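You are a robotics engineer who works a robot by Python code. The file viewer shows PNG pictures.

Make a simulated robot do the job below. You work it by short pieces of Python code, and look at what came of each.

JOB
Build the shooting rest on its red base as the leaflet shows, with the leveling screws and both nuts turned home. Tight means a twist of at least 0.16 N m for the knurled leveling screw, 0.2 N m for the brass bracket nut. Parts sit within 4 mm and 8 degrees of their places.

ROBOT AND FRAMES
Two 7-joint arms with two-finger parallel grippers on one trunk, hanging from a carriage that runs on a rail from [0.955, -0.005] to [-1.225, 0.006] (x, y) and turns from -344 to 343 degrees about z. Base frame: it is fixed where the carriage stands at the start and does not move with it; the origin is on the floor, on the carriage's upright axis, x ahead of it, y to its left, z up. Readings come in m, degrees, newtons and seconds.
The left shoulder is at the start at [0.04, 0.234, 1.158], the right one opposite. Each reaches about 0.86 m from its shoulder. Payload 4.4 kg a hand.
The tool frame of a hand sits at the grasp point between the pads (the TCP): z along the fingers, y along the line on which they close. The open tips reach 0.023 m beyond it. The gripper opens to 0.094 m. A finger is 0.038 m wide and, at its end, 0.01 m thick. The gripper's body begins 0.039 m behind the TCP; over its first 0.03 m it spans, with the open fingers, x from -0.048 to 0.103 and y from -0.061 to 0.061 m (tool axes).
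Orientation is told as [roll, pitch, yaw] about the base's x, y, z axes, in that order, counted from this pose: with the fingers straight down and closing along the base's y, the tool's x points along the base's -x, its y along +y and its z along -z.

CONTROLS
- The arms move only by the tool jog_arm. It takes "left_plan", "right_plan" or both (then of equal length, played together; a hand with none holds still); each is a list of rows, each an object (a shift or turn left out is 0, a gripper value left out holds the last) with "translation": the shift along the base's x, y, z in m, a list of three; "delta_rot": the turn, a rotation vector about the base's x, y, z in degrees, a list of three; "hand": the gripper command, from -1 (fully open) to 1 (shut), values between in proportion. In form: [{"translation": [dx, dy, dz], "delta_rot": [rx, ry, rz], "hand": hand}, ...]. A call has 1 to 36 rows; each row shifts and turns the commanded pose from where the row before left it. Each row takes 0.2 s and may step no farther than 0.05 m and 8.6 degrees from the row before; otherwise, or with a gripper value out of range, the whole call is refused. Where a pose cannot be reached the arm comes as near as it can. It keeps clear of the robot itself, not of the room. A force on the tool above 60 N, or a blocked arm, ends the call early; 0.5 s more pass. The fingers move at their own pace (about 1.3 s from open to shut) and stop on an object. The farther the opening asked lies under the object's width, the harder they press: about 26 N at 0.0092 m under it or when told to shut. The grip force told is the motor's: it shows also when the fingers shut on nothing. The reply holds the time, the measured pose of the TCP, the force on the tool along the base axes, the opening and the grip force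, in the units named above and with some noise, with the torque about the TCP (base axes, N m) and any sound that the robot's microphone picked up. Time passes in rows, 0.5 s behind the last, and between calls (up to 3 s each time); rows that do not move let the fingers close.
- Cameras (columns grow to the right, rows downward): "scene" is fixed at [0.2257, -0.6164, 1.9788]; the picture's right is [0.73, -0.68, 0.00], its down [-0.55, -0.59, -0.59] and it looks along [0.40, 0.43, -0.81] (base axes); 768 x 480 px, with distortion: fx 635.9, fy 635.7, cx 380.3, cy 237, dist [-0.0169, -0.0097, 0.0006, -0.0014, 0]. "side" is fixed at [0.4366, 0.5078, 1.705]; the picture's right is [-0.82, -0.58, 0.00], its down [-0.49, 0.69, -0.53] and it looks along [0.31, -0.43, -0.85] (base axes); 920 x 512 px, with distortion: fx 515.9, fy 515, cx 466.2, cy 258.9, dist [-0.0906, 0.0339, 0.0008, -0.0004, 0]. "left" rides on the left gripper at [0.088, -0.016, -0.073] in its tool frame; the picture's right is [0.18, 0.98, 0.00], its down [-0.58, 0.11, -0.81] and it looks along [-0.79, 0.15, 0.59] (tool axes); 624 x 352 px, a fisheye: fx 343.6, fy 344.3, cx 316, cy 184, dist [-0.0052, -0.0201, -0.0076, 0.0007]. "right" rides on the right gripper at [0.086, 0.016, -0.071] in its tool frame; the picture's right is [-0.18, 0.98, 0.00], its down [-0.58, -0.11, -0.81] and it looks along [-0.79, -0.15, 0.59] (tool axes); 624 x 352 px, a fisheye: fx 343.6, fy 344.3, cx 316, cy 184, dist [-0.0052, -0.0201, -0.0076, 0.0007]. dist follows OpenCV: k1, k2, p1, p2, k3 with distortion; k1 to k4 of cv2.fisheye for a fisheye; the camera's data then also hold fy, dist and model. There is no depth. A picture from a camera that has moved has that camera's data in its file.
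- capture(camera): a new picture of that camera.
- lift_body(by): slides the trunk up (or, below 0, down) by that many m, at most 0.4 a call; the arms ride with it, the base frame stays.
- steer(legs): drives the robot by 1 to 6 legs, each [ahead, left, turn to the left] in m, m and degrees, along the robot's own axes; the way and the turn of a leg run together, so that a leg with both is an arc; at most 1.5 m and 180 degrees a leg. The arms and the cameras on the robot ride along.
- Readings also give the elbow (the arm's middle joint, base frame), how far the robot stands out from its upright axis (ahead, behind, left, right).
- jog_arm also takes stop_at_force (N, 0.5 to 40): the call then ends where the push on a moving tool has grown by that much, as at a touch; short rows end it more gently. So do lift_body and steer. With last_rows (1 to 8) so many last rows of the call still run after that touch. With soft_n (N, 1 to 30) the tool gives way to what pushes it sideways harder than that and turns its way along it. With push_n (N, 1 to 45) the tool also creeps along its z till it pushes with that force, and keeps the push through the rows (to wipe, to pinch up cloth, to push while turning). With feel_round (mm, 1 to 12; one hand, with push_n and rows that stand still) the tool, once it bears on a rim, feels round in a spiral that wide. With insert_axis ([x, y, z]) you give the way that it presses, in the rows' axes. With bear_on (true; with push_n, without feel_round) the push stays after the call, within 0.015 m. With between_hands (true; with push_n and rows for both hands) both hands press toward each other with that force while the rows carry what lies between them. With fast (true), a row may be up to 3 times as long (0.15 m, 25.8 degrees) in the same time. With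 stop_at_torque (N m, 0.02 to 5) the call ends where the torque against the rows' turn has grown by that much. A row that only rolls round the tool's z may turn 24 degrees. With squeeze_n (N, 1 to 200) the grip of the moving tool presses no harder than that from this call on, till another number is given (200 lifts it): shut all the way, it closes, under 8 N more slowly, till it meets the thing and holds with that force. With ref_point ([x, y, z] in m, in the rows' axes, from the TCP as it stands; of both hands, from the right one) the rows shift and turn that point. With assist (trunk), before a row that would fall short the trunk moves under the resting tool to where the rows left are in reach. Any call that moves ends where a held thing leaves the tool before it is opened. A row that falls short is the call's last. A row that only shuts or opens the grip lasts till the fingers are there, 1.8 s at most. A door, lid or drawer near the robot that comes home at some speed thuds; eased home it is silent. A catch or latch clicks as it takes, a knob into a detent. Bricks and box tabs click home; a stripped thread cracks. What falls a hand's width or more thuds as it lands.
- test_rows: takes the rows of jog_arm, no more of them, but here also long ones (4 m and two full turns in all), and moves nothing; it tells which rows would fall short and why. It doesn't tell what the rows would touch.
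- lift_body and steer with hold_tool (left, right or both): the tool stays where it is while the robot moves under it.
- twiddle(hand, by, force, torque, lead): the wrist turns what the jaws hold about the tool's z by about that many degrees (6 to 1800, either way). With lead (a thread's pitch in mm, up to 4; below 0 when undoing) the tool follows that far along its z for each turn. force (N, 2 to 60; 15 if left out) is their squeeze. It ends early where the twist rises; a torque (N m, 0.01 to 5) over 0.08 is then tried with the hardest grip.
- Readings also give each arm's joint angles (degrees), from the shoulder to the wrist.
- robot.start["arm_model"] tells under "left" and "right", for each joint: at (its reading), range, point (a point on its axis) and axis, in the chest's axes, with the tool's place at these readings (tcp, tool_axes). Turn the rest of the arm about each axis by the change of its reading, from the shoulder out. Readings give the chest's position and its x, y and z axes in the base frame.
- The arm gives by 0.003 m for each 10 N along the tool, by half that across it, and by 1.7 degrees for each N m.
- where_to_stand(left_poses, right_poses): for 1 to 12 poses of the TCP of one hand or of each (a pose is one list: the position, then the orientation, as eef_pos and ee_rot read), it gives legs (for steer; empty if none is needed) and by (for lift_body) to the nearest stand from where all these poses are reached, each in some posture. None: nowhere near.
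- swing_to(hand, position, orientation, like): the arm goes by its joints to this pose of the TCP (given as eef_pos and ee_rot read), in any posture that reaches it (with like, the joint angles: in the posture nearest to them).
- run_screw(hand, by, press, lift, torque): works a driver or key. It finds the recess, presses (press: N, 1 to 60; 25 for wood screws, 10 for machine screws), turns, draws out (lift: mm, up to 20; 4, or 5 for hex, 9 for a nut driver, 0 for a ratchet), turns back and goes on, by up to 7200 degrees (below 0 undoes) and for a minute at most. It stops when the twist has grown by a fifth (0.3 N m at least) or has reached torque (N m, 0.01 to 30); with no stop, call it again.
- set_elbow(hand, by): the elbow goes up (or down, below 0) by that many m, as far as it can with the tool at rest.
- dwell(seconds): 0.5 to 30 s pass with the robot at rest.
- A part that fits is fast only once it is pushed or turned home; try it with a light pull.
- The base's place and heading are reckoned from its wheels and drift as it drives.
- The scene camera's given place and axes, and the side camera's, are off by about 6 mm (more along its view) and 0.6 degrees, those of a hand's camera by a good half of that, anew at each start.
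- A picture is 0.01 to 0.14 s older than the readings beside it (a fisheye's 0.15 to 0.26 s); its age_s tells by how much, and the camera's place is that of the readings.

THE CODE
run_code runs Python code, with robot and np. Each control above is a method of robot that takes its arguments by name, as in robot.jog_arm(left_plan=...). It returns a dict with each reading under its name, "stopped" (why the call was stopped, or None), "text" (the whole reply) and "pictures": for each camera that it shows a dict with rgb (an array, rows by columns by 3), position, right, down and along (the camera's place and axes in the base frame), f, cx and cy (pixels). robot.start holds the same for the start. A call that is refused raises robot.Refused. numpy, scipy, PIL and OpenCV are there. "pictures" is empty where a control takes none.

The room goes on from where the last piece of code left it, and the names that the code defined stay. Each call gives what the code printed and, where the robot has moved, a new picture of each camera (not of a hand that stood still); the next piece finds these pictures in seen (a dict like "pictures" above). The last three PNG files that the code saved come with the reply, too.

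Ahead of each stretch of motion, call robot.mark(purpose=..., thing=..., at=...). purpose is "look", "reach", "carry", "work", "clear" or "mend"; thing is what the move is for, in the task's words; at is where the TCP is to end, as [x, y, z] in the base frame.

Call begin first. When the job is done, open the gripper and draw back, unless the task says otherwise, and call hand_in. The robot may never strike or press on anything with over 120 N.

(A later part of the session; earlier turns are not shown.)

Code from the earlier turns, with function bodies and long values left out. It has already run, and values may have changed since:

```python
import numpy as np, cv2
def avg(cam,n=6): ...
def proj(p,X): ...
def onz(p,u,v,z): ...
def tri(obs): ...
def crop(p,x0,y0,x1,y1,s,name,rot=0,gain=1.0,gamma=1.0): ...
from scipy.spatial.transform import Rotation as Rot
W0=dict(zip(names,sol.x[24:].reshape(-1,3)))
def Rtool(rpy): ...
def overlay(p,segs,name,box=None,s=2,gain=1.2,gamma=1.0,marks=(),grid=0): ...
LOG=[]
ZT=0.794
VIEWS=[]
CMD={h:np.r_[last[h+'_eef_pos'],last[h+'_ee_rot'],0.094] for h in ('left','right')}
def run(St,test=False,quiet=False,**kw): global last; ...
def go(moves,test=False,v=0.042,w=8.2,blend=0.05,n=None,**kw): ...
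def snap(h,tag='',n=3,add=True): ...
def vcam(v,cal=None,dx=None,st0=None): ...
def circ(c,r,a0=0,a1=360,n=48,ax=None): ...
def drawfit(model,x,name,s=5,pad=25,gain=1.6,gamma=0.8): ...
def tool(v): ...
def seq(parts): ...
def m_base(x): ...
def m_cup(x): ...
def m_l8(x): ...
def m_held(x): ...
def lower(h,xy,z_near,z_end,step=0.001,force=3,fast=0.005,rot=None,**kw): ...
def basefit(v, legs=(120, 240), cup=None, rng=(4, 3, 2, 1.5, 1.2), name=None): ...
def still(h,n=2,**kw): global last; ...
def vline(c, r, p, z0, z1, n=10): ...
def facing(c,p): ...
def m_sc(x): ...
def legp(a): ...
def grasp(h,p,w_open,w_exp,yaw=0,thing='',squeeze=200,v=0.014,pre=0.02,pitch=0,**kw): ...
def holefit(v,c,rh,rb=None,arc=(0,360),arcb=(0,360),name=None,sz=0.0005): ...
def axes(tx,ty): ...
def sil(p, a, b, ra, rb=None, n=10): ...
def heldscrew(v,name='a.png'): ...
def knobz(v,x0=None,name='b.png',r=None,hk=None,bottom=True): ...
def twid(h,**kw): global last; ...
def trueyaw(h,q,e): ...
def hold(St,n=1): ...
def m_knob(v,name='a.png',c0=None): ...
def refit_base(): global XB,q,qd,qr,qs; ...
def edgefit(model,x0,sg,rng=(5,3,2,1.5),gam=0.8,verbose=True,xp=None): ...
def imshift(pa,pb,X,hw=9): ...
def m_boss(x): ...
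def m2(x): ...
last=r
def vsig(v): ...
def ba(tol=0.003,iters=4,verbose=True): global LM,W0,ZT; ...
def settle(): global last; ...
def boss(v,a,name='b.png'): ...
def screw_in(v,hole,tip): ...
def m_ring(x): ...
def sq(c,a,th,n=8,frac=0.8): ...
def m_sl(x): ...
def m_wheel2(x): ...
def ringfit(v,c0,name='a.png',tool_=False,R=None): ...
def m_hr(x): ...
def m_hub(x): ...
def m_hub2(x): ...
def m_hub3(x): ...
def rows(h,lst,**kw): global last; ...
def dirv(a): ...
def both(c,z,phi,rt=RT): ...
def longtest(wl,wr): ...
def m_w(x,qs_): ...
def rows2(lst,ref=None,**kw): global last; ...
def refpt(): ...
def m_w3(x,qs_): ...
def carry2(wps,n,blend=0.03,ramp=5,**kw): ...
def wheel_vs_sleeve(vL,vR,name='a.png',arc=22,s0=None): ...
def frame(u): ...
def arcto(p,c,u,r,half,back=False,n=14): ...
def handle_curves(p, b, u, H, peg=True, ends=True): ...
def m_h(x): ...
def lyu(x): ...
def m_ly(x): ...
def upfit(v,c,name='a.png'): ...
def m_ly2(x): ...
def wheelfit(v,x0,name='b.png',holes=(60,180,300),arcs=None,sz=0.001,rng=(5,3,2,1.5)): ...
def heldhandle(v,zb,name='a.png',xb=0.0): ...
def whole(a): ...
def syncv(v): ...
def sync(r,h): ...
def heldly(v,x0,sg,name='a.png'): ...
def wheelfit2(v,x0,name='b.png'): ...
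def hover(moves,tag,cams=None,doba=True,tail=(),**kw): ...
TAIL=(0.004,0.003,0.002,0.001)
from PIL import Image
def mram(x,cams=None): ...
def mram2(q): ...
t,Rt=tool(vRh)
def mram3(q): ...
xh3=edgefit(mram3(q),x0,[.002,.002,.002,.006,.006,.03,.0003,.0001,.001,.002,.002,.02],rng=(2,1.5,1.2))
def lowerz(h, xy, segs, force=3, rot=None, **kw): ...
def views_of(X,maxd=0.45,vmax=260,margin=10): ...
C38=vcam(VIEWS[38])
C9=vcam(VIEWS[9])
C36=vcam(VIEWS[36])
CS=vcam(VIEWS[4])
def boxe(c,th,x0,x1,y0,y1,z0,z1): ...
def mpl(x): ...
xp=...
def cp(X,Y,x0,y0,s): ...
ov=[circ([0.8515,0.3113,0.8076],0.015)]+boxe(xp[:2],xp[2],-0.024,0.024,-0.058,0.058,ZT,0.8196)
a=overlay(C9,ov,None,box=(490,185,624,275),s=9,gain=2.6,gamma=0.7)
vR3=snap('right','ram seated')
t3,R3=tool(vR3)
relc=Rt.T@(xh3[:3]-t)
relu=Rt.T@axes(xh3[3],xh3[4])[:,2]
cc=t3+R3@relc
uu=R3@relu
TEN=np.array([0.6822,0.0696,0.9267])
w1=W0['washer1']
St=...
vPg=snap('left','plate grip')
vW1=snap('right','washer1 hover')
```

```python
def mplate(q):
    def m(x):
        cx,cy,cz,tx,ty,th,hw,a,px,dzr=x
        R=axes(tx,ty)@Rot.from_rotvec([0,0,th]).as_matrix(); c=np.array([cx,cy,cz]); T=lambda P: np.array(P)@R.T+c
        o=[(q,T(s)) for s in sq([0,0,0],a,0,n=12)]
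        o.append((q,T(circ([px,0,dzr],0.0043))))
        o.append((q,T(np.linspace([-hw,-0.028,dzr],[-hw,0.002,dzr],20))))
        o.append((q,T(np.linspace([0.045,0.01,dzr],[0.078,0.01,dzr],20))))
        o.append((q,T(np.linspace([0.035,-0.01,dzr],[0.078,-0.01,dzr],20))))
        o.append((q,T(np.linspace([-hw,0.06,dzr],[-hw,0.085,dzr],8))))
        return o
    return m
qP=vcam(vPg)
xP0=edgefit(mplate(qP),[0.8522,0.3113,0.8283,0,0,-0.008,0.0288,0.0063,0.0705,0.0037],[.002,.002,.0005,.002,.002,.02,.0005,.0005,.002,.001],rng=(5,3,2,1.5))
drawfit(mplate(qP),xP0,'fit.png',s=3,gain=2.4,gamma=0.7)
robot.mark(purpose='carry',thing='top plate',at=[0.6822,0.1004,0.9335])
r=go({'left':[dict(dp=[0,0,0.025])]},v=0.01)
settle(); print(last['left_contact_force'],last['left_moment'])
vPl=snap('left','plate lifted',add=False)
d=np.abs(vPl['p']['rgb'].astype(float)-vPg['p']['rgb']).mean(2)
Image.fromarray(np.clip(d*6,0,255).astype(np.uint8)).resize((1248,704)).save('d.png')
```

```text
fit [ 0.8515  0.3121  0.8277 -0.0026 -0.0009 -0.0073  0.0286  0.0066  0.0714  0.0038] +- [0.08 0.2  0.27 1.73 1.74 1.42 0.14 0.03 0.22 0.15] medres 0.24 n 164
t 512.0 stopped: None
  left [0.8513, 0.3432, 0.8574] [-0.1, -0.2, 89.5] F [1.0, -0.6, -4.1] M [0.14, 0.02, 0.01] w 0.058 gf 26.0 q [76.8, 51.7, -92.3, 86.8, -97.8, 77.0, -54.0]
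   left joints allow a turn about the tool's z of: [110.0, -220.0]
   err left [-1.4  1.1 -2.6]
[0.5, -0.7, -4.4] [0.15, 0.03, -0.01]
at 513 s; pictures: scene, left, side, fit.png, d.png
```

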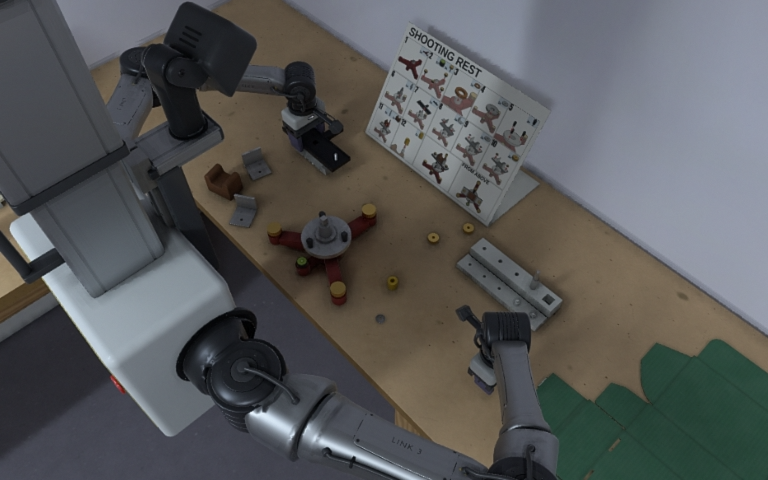

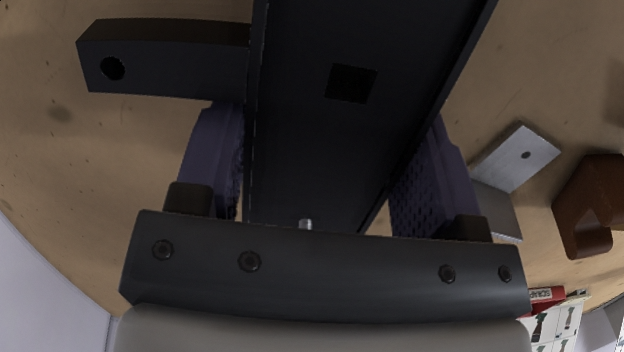

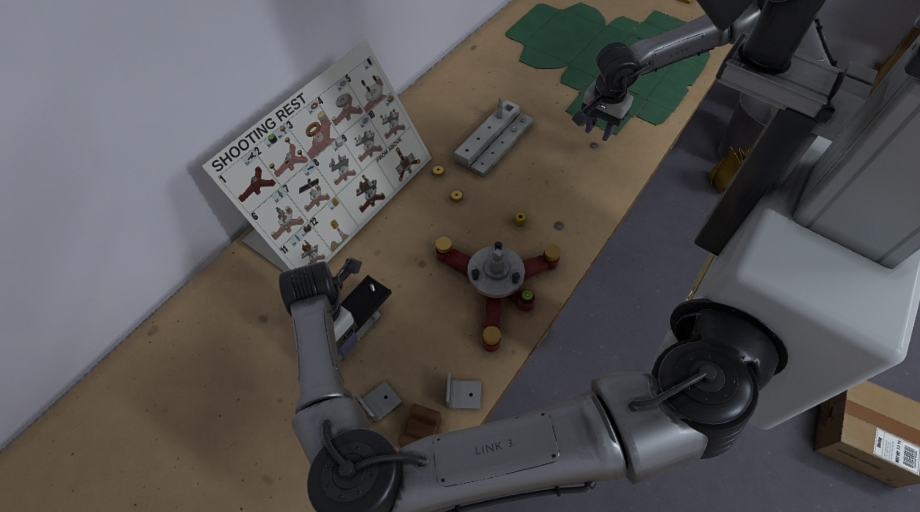

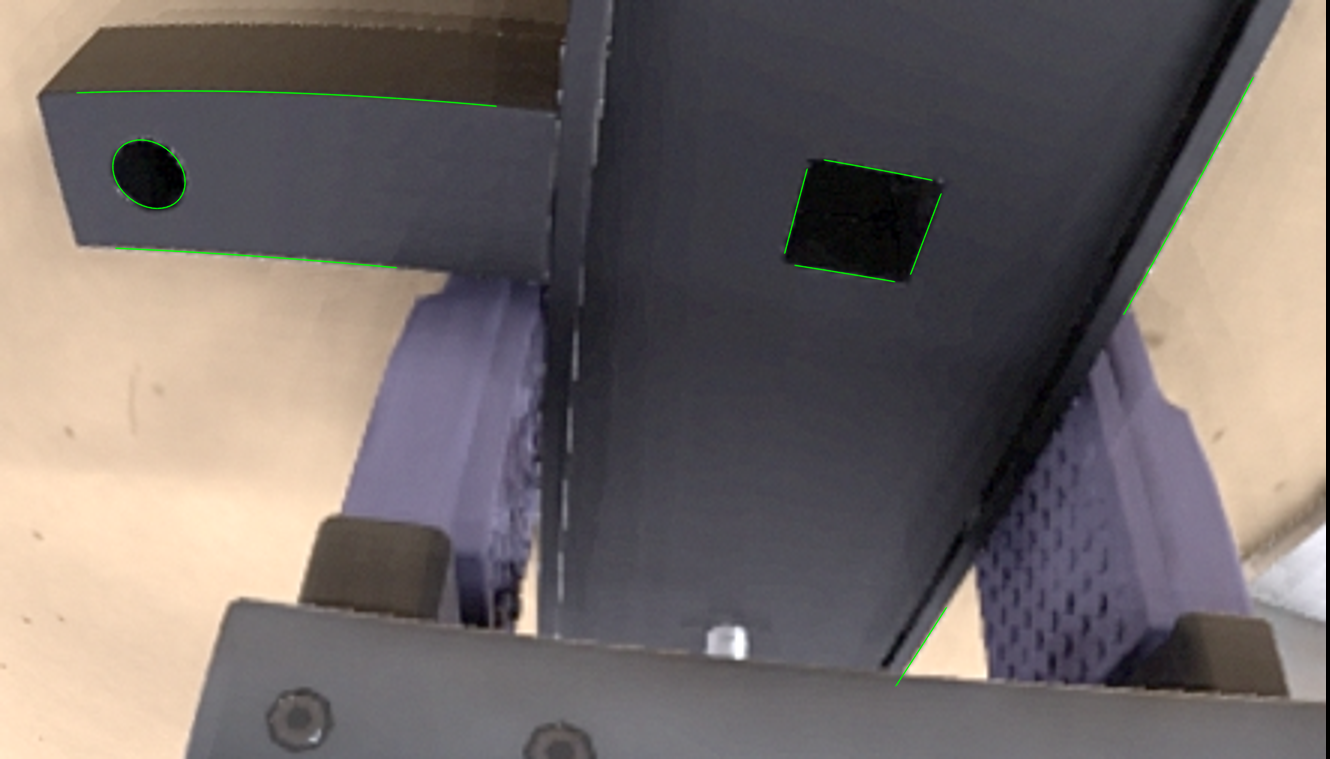

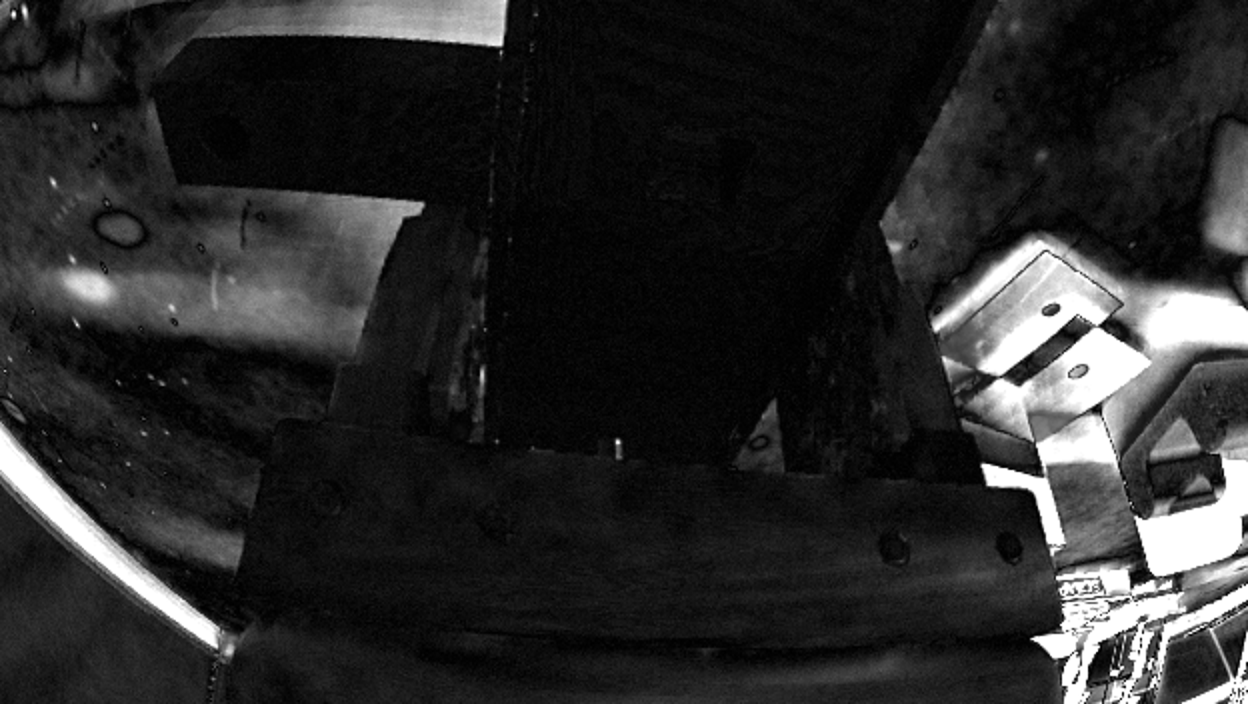

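```python
tg,Rg=tool(vPg)
PL_rel=Rg.T@(xP0[:3]-tg); PL_R=Rg.T@axes(xP0[3],xP0[4])@Rot.from_rotvec([0,0,xP0[5]]).as_matrix()
tgt=TEN-Rtool([0,0,89.9])@PL_rel; print(PL_rel,tgt)
mv={'left':[dict(z=0.985),dict(p=[tgt[0],tgt[1],0.99],yaw=89.9,roll=0,pitch=0),dict(z=0.973)]}
go(mv,test=True,blend=0.05,v=0.03)
vPh=hover(mv,'plate over',tail=TAIL,blend=0.05,v=0.03)
qP=vcam(vPh); t,Rt=tool(vPh); c0=t+Rt@PL_rel
xP1=edgefit(mplate(qP),np.r_[c0,0,0,0,xP0[6:]],[.002,.002,.001,.005,.005,.02,.0001,.0001,.0001,.0001],rng=(3,2,1.5))
print('pred',c0.round(4),len(vPh['f']))
segs=[circ([0.682,0.070,0.865],0.055)]+[circ([0.6823+0.125*np.cos(a),0.07+0.125*np.sin(a),0.8475],0.014) for a in np.radians([0,120,240])]+[circ([0.682+0.043*np.cos(a),0.07+0.043*np.sin(a),0.889],0.006) for a in np.radians([60,180,300])]+sq(TEN,0.006,0,frac=1)
overlay(qP,segs,'ov.png',box=(0,0,624,352),s=2.2,gain=2,gamma=0.8)
```

```text
[0.03003923 0.00102002 0.00723215] [0.68327245 0.09963741 0.93393215]
16 rows every row is in reach
t 517.0 stopped: None
  left [0.6824, 0.0996, 0.9615] [0.0, 0.1, 90.0] F [-0.2, -0.2, -3.5] M [0.14, 0.04, 0.01] w 0.058 gf 25.8 q [85.8, 36.1, -90.6, 125.3, -94.5, 89.3, -0.5]
   left joints allow a turn about the tool's z of: [170.0, -170.0]
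   err left [-0.9 -0.  -1.5]
view 47 [0.1 0.3 0.4] tool left [0.682  0.0994 0.9622] [ 0.09  0.01 89.87] vs cmd [-1.3 -0.3 -0.8] vs read [-0.4 -0.3  0.6]
fit [ 0.6809  0.0694  0.9549 -0.0066 -0.0002 -0.0009  0.0286  0.0066  0.0714  0.0038] +- [0.05 0.12 0.16 2.61 2.12 1.74 0.08 0.03 0.09 0.09] medres 0.24 n 163
pred [0.6809 0.0693 0.955 ] 22
at 517 s; pictures: scene, left, side, ov.png
```

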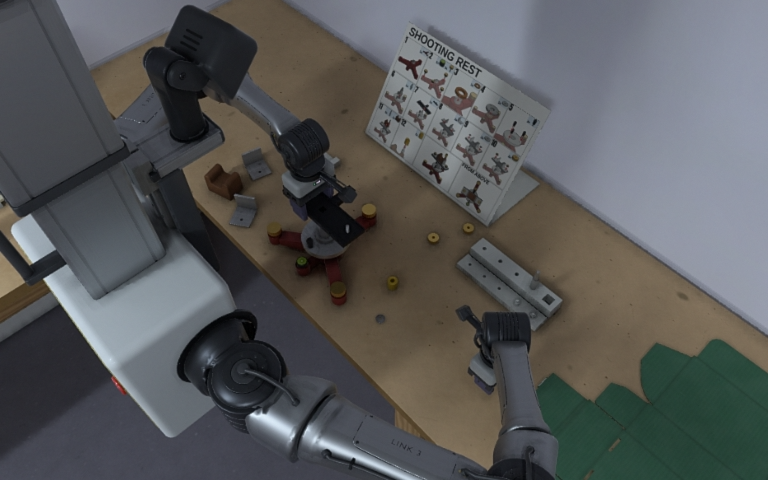

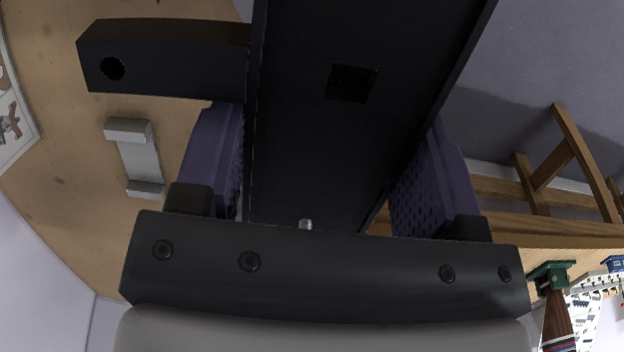

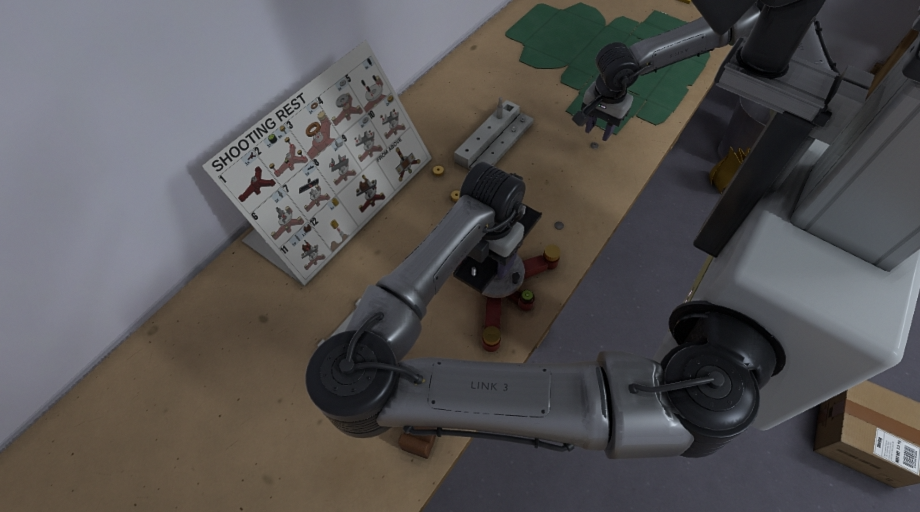

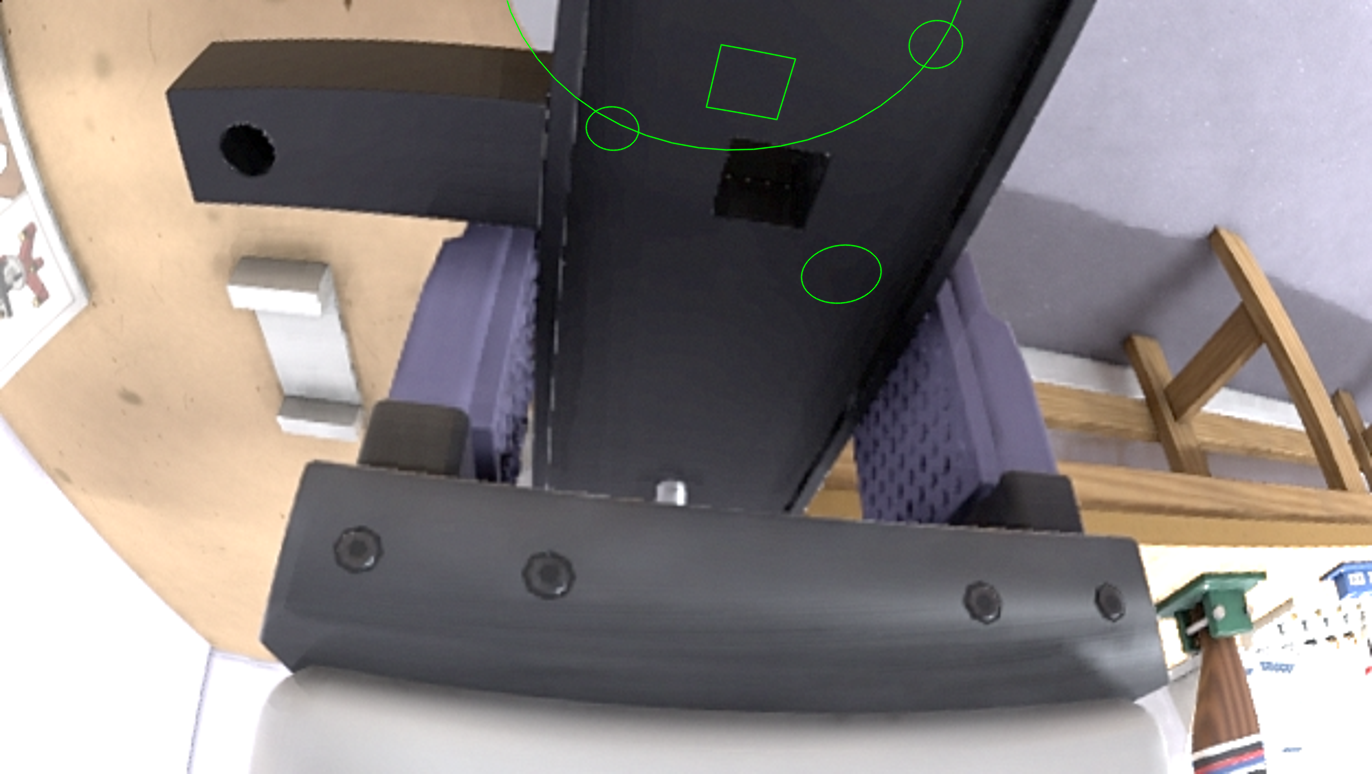

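```python
r=lowerz('left',CMD['left'][:2]+[0.0012,0.0003],[(0.956,0.002),(0.951,0.001),(0.937,0.002),(0.931,0.001)],force=5,rot=[0,0,89.95])
settle(); print(last['left_contact_force'],last['left_moment'],last['left_eef_pos'])
```

```text
t 519.9 stopped: stopped in row 9 (left hand): the force on the tool changed by as much as was asked; the commanded pose now lies on the row's line, as far along as the tool got
  left [0.6831, 0.1014, 0.9528] [0.0, 0.1, 90.0] F [-0.2, 0.8, -3.2] M [0.1, 0.02, -0.02] w 0.058 gf 26.0 q [84.9, 36.2, -91.2, 125.1, -95.7, 88.9, -0.8]
   left joints allow a turn about the tool's z of: [170.0, -170.0] | stopped in row 9 (left hand): the force on the tool changed by as much as was asked; the commanded pose now lies on the row's line, as far along as the tool got
   err left [-0.1  1.7 21.8]
   synced left
[-0.5, 1.7, -2.3] [0.14, 0.03, -0.04] [0.6833, 0.1012, 0.9529]
at 520 s; pictures: scene, left, side
```

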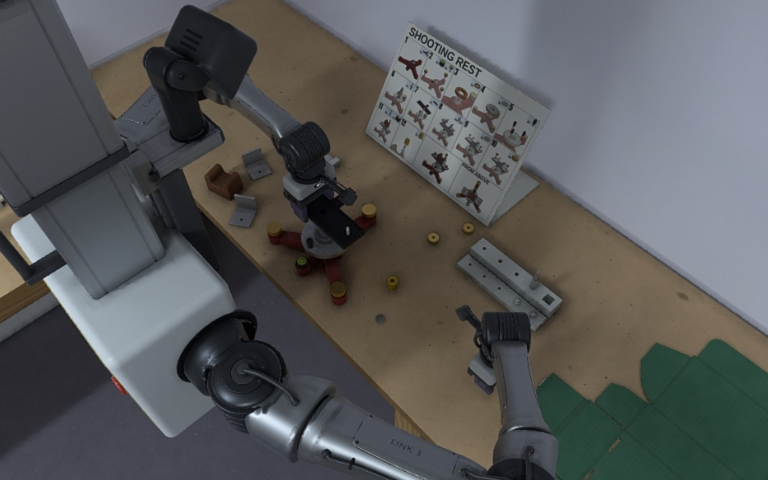

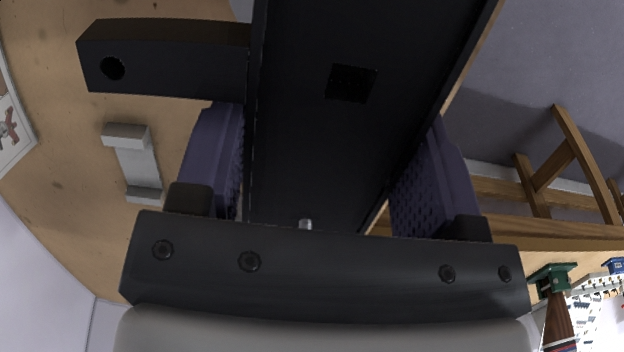

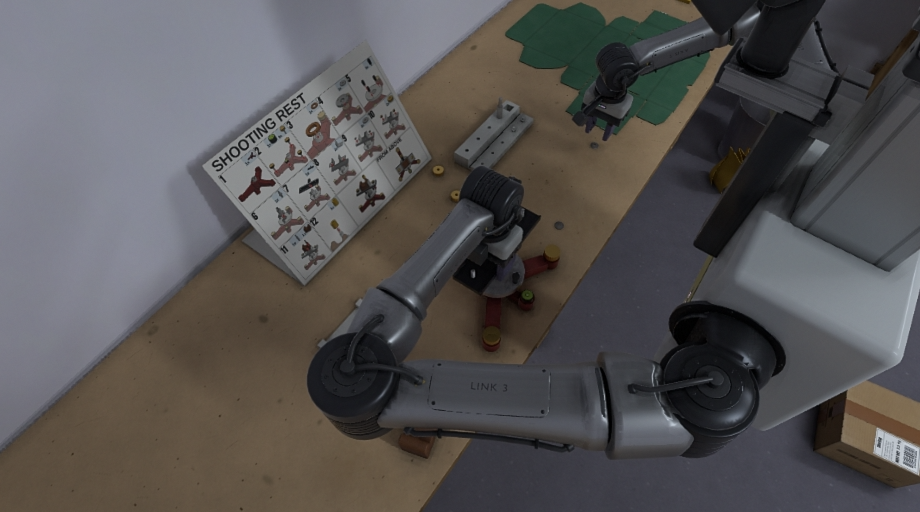

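```python
vPh2=snap('left','plate touch'); ba(0.003,iters=2,verbose=False); ba(0.002,iters=3,verbose=False); syncv(vPh2)
for v_ in (vPh,vPh2):
    qP=vcam(v_); t,Rt=tool(v_); c0=t+Rt@PL_rel
    xP1=edgefit(mplate(qP),np.r_[c0,0,0,0,xP0[6:]],[.002,.002,.001,.005,.005,.02,.0001,.0001,.0001,.0001],rng=(3,2,1.5))
    print('pred',c0.round(4),len(v_['f']),t.round(4),(v_['dx']*1e3).round(1))
print([ (l['left_eef_pos'],l['left_contact_force']) for l in LOG[-3:]])
p=avg('left',10)
crop(p,310,45,395,120,12,'c.png',gain=6,gamma=0.8)
overlay(qP,segs,'ov.png',box=(180,0,300,40),s=10,gain=2,gamma=0.8)
crop(avg('scene',6),280,180,390,280,9,'s1.png',gain=2.2,gamma=0.7)
```

```text
tool left [0.6832 0.0998 0.9538] [ 0.16 -0.02 89.85] vs cmd [ 0.1 -1.6  1. ] vs read [-0.1 -1.4  0.9]
fit [ 0.6809  0.0693  0.9549 -0.0066 -0.0001 -0.0009  0.0286  0.0066  0.0714  0.0038] +- [0.05 0.12 0.16 2.61 2.12 1.74 0.08 0.03 0.09 0.09] medres 0.24 n 163
pred [0.6809 0.0692 0.955 ] 22 [0.682  0.0993 0.9622] [ 0.1  0.2  0.3  0.   0.9 -0. ]
fit [ 0.6821  0.0697  0.9465 -0.0051  0.0014 -0.0003  0.0286  0.0066  0.0714  0.0038] +- [0.05 0.12 0.16 2.6  2.09 1.71 0.08 0.03 0.09 0.09] medres 0.23 n 163
pred [0.6821 0.0697 0.9466] 20 [0.6832 0.0998 0.9538] [ 0.   0.5  0.5 -0.8  1.8 -1.3]
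[([0.8513, 0.3432, 0.8574], [1.0, -0.6, -4.1]), ([0.6824, 0.0996, 0.9615], [-0.2, -0.2, -3.5]), ([0.6831, 0.1014, 0.9528], [-0.2, 0.8, -3.2])]
at 520 s; pictures: c.png, ov.png, s1.png
```

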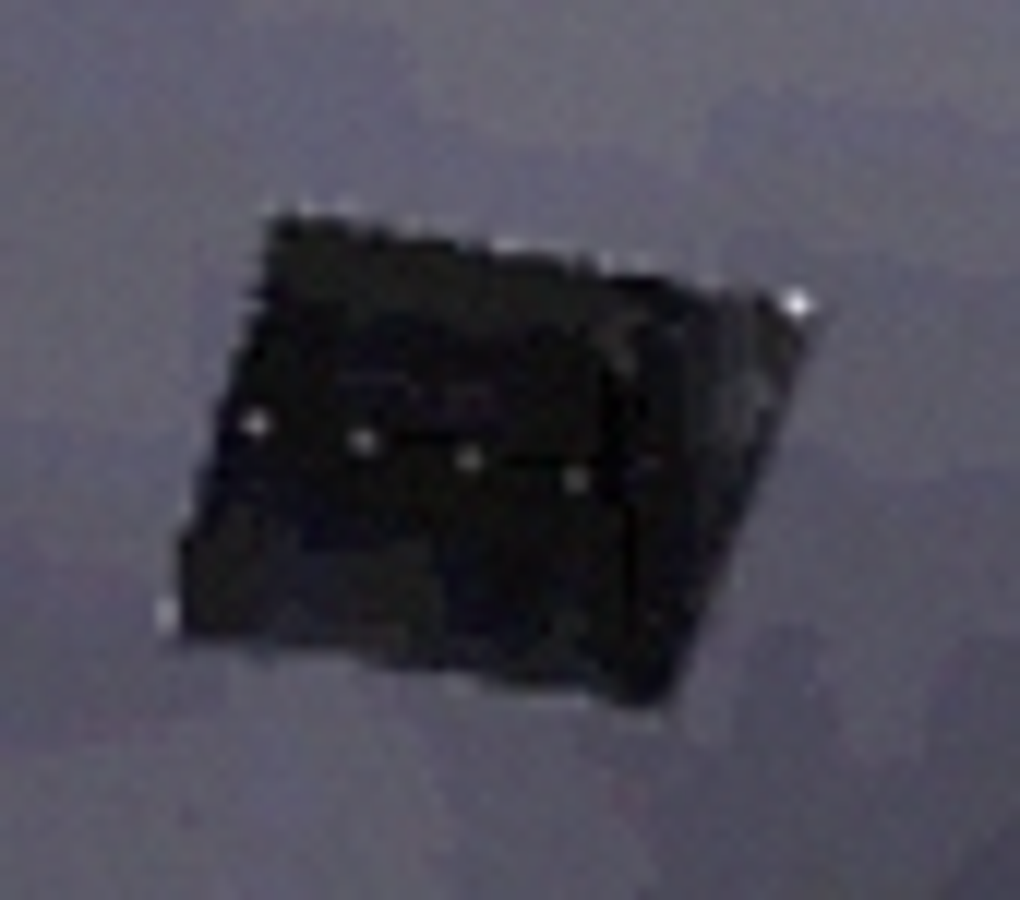

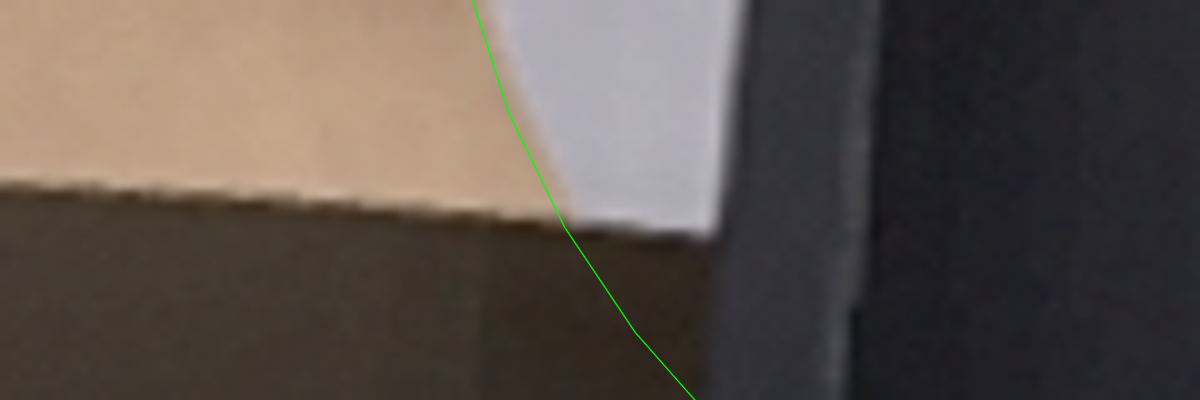

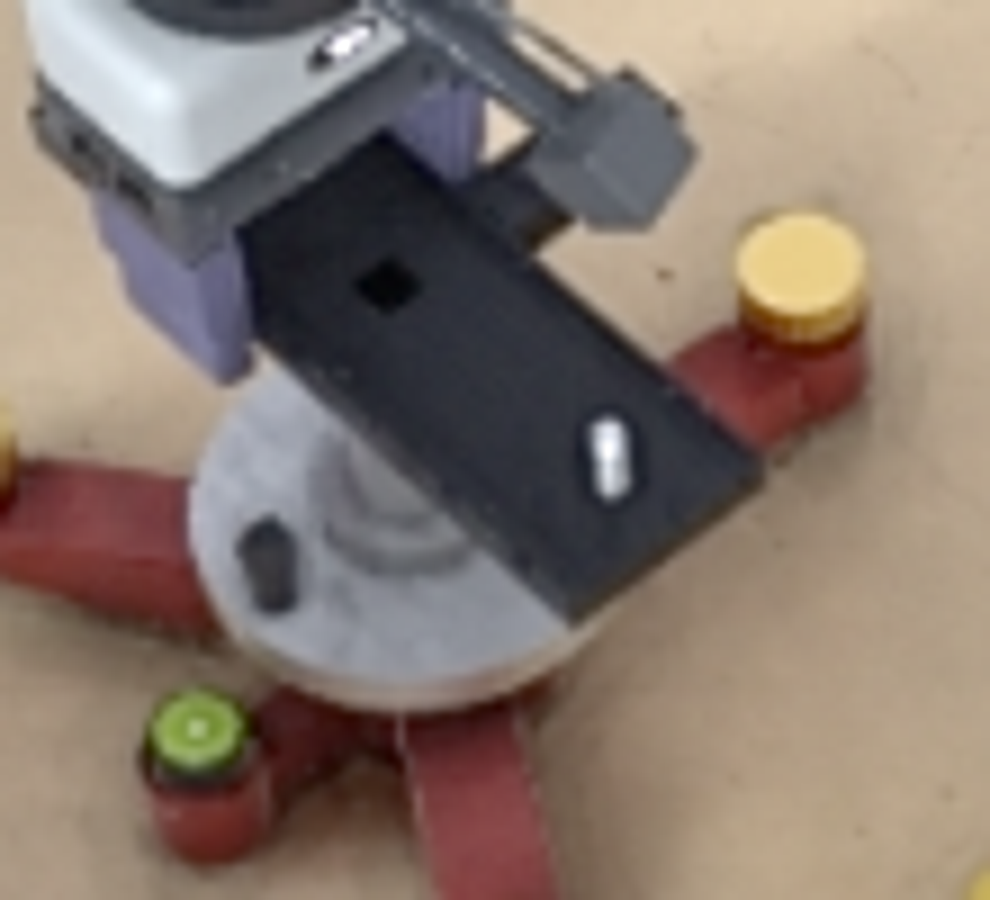

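```python
def fixedcam(name,n=10):
    p=avg(name,n); v=dict(VIEWS[4] if name=='scene' else VIEWS[5]); v['p']=p; return vcam(v)
cS=fixedcam('scene'); cD=fixedcam('side')
for i in (36,39,41,43,44):
    c=vcam(VIEWS[i])
    P=circ([0.682,0.07,0.865],0.055,0,358,180); uv=proj(c,P)
    print(i,VIEWS[i]['tag'],((uv[:,1]>2)&(uv[:,1]<210)).sum())
ims=[overlay(vcam(VIEWS[i]),[circ([0.682,0.07,0.865],0.055,n=120)],None,box=(100,0,520,240),s=1.7,gain=1.8,gamma=0.8) for i in (36,41,43,44)]
Image.fromarray(np.vstack([np.hstack(ims[:2]),np.hstack(ims[2:])])).save('t.png')
Rp=axes(xP1[3],xP1[4])@Rot.from_rotvec([0,0,xP1[5]]).as_matrix()
bx=boxe(xP1[:2],xP1[5],-0.0287,0.0287,-0.097,0.097,xP1[2]-0.008,xP1[2]+0.0038)+sq(xP1[:3],0.0066,0,frac=1)+[circ([0.682,0.07,0.865],0.055,n=120),circ([0.6822,0.0696,0.873],0.022)]
for sy in (-1,1): bx+=[circ([xP1[0],xP1[1]+sy*0.078,xP1[2]+0.02],0.003),circ([xP1[0],xP1[1]+sy*0.078,xP1[2]],0.003)]
overlay(cS,bx,'s1.png',box=(295,185,375,265),s=12,gain=2.4,gamma=0.7)
overlay(cD,bx,'s2.png',box=(445,195,555,305),s=9,gain=2.6,gamma=0.7)
```

```text
36 handle over 60 107
39 lying over 300 161
41 handle over 180 180
43 ramhover 106
44 ram seated 132
at 520 s; pictures: t.png, s1.png, s2.png
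```

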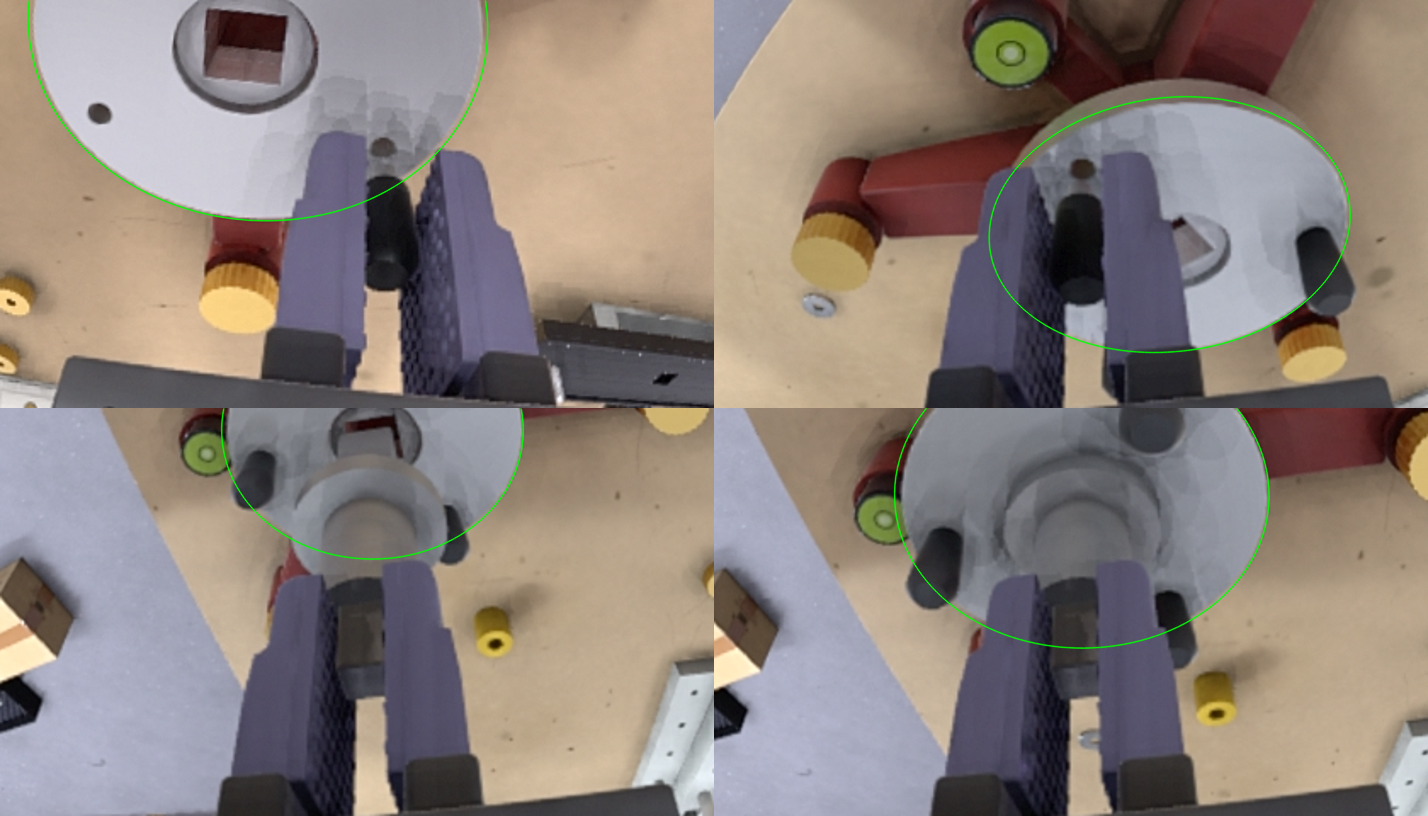

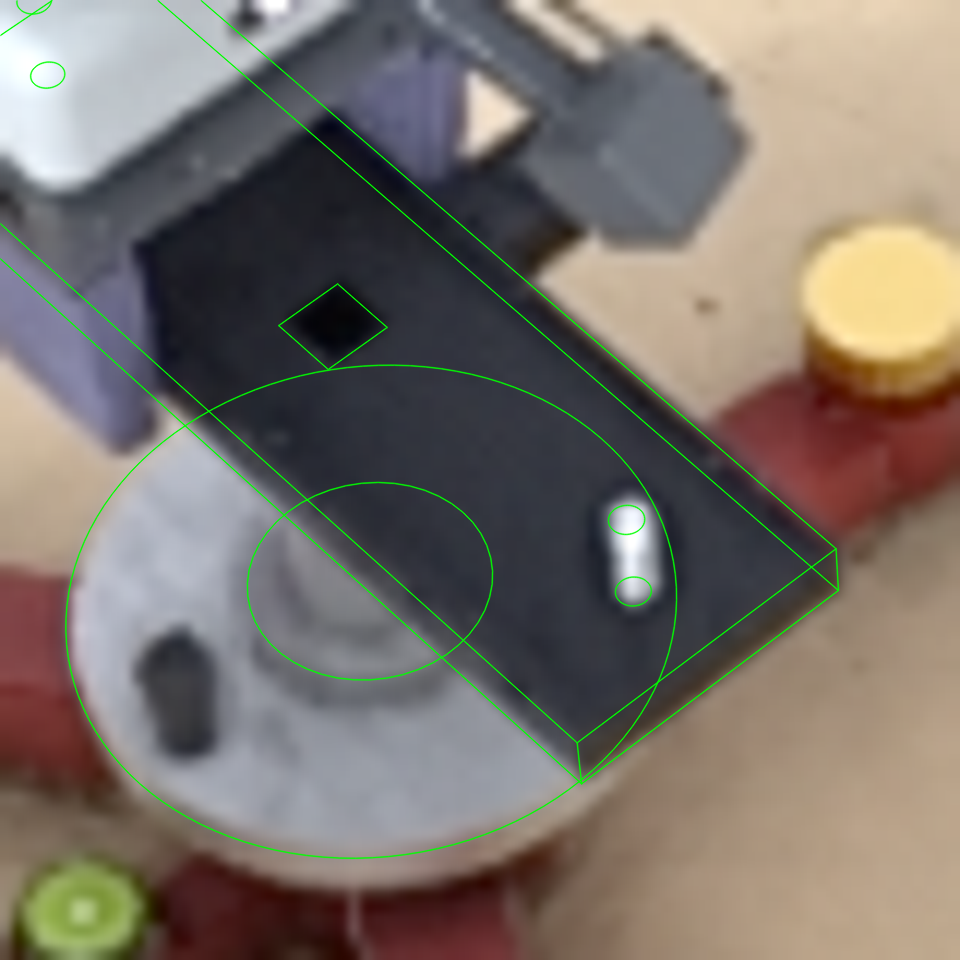

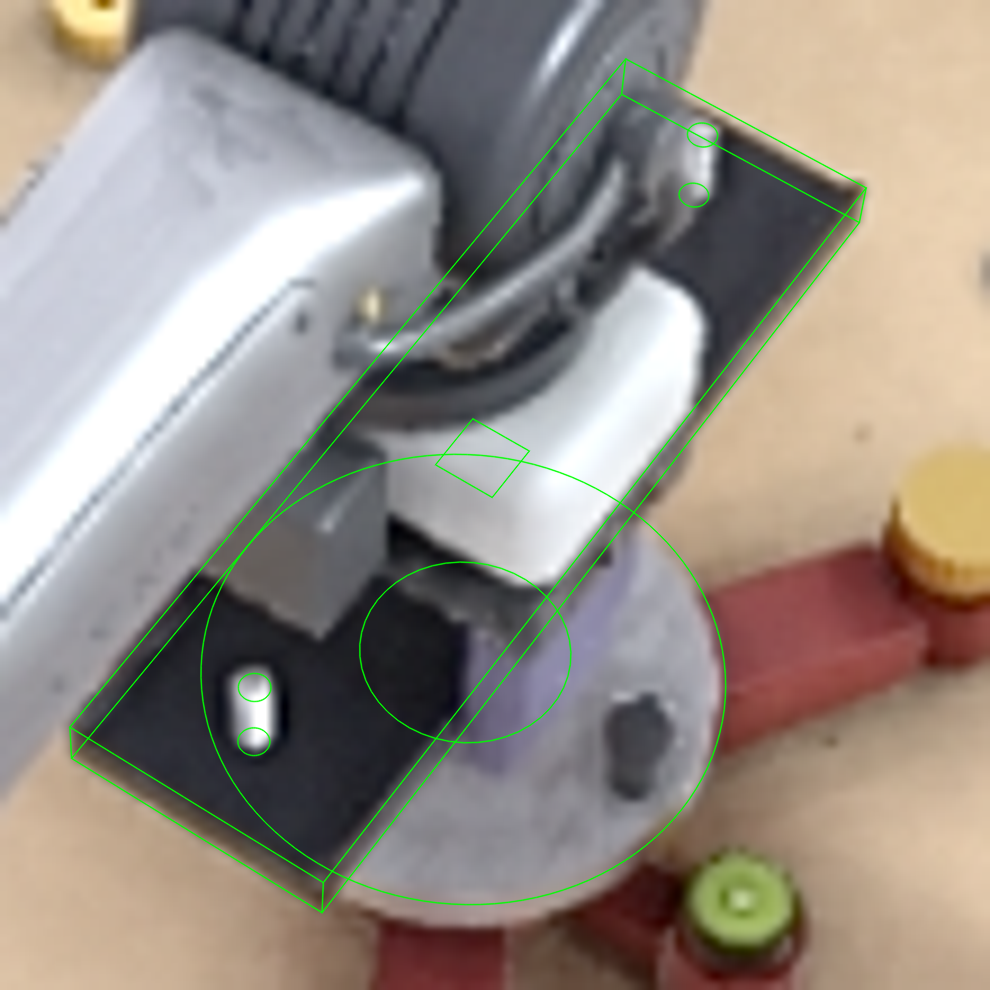

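```python
r=still('left',n=5,push_n=8)
```

```text
t 521.5 stopped: None
  left [0.6836, 0.1012, 0.9528] [0.1, 0.4, 89.8] F [-2.7, 2.8, 5.1] M [-0.03, 0.07, -0.07] w 0.058 gf 26.5 q [84.8, 36.2, -91.0, 125.0, -95.6, 88.6, -1.0]
   left joints allow a turn about the tool's z of: [170.0, -170.0]
at 522 s; pictures: scene, side
```

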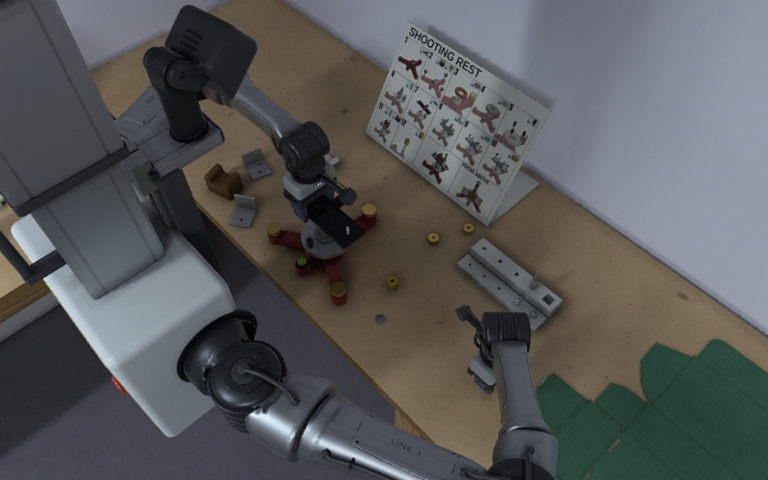

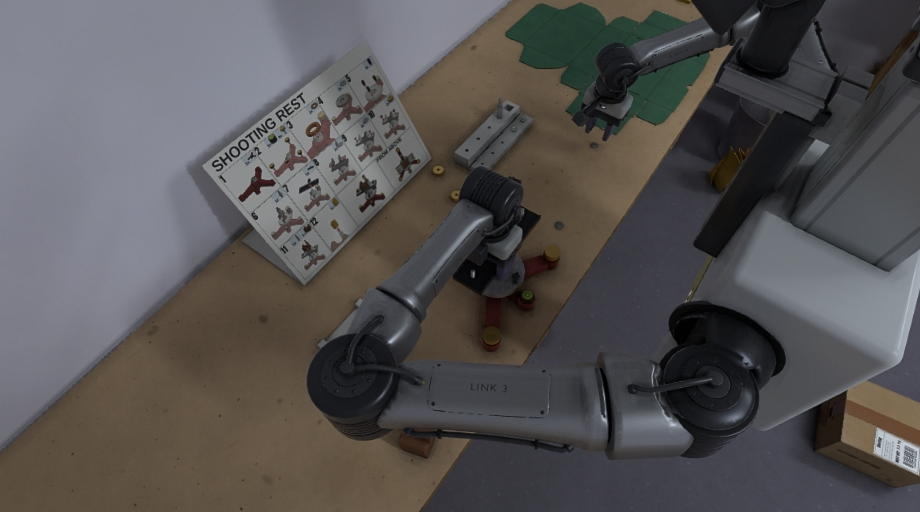

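```python
r=rows('left',[[0.0002,0.0005,0.0006],[0.0004,0.0005,0],[0.0004,0.0005,0],[0,0,0],[0,0,0],[0,0,0]])
```

```text
t 522.8 stopped: None
  left [0.6835, 0.1008, 0.951] [0.2, 0.1, 89.8] F [-0.7, -0.5, -4.3] M [0.13, 0.07, -0.03] w 0.058 gf 25.9 q [84.7, 36.2, -91.3, 124.8, -95.9, 88.7, -1.2]
   left joints allow a turn about the tool's z of: [170.0, -170.0]
at 523 s; pictures: scene, side
```

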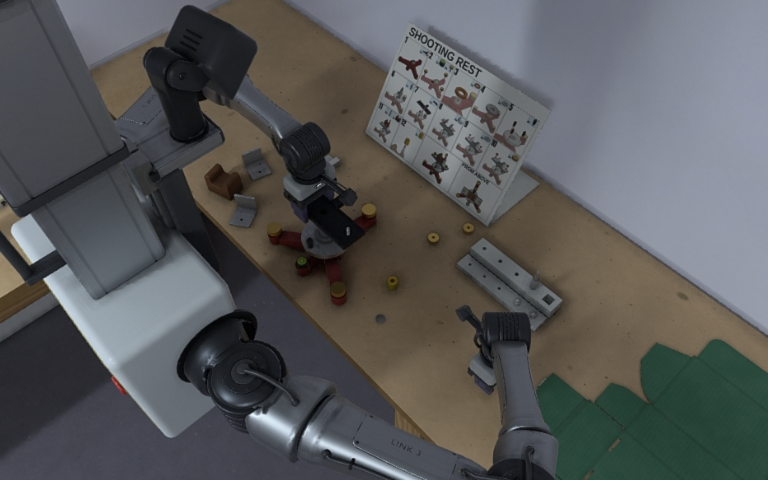

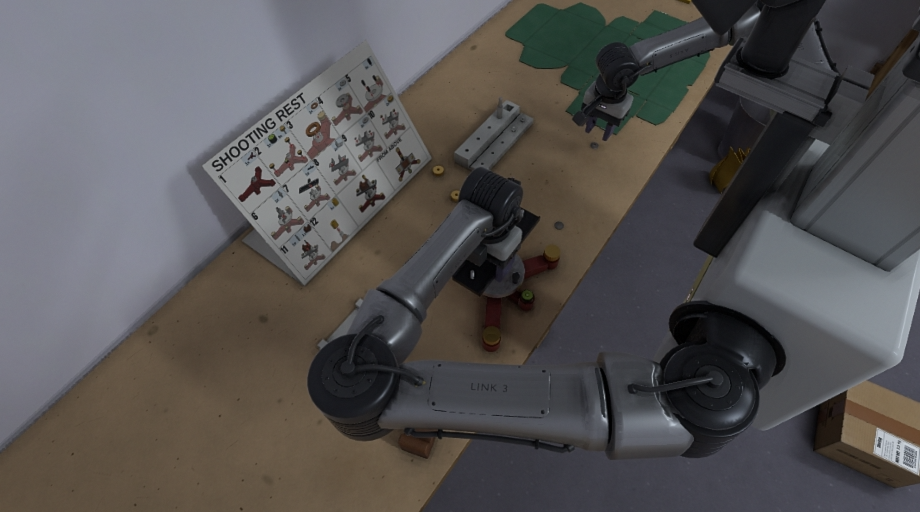

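```python
r=rows('left',[[0,0,-0.0025]]*6+[[0,0,-0.0012]]*8,stop_at_force=11)
settle(); print(last['left_contact_force'],last['left_moment'],last['left_eef_pos'])
vPs=snap('left','plate seated'); ba(0.003,iters=2,verbose=False); ba(0.002,iters=3,verbose=False); syncv(vPs)
qP=vcam(vPs); t,Rt=tool(vPs); c0=t+Rt@PL_rel
crop(vPs['p'],310,45,395,120,10,'c.png',gain=3,gamma=0.8)
print(c0)
```

```text
t 525.6 stopped: stopped in row 12 (left hand): the force on the tool changed by as much as was asked; the commanded pose now lies on the row's line, as far along as the tool got
  left [0.6838, 0.1016, 0.936] [0.1, 0.3, 89.9] F [-2.6, -0.1, -1.6] M [0.1, 0.03, -0.02] w 0.058 gf 26.2 q [82.9, 36.3, -92.2, 124.5, -98.1, 87.7, -1.3]
   left joints allow a turn about the tool's z of: [170.0, -170.0] | stopped in row 12 (left hand): the force on the tool changed by as much as was asked; the commanded pose now lies on the row's line, as far along as the tool got
[-1.6, 1.7, -1.9] [0.08, 0.03, -0.04] [0.6838, 0.1016, 0.936]
tool left [0.6842 0.1007 0.9353] [ 0.29  0.23 89.93] vs cmd [ 0.4 -0.9 -0.7] vs read [ 0.4 -0.9 -0.7]
[0.68312028 0.07059652 0.92817856]
at 526 s; pictures: scene, left, side, c.png
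```

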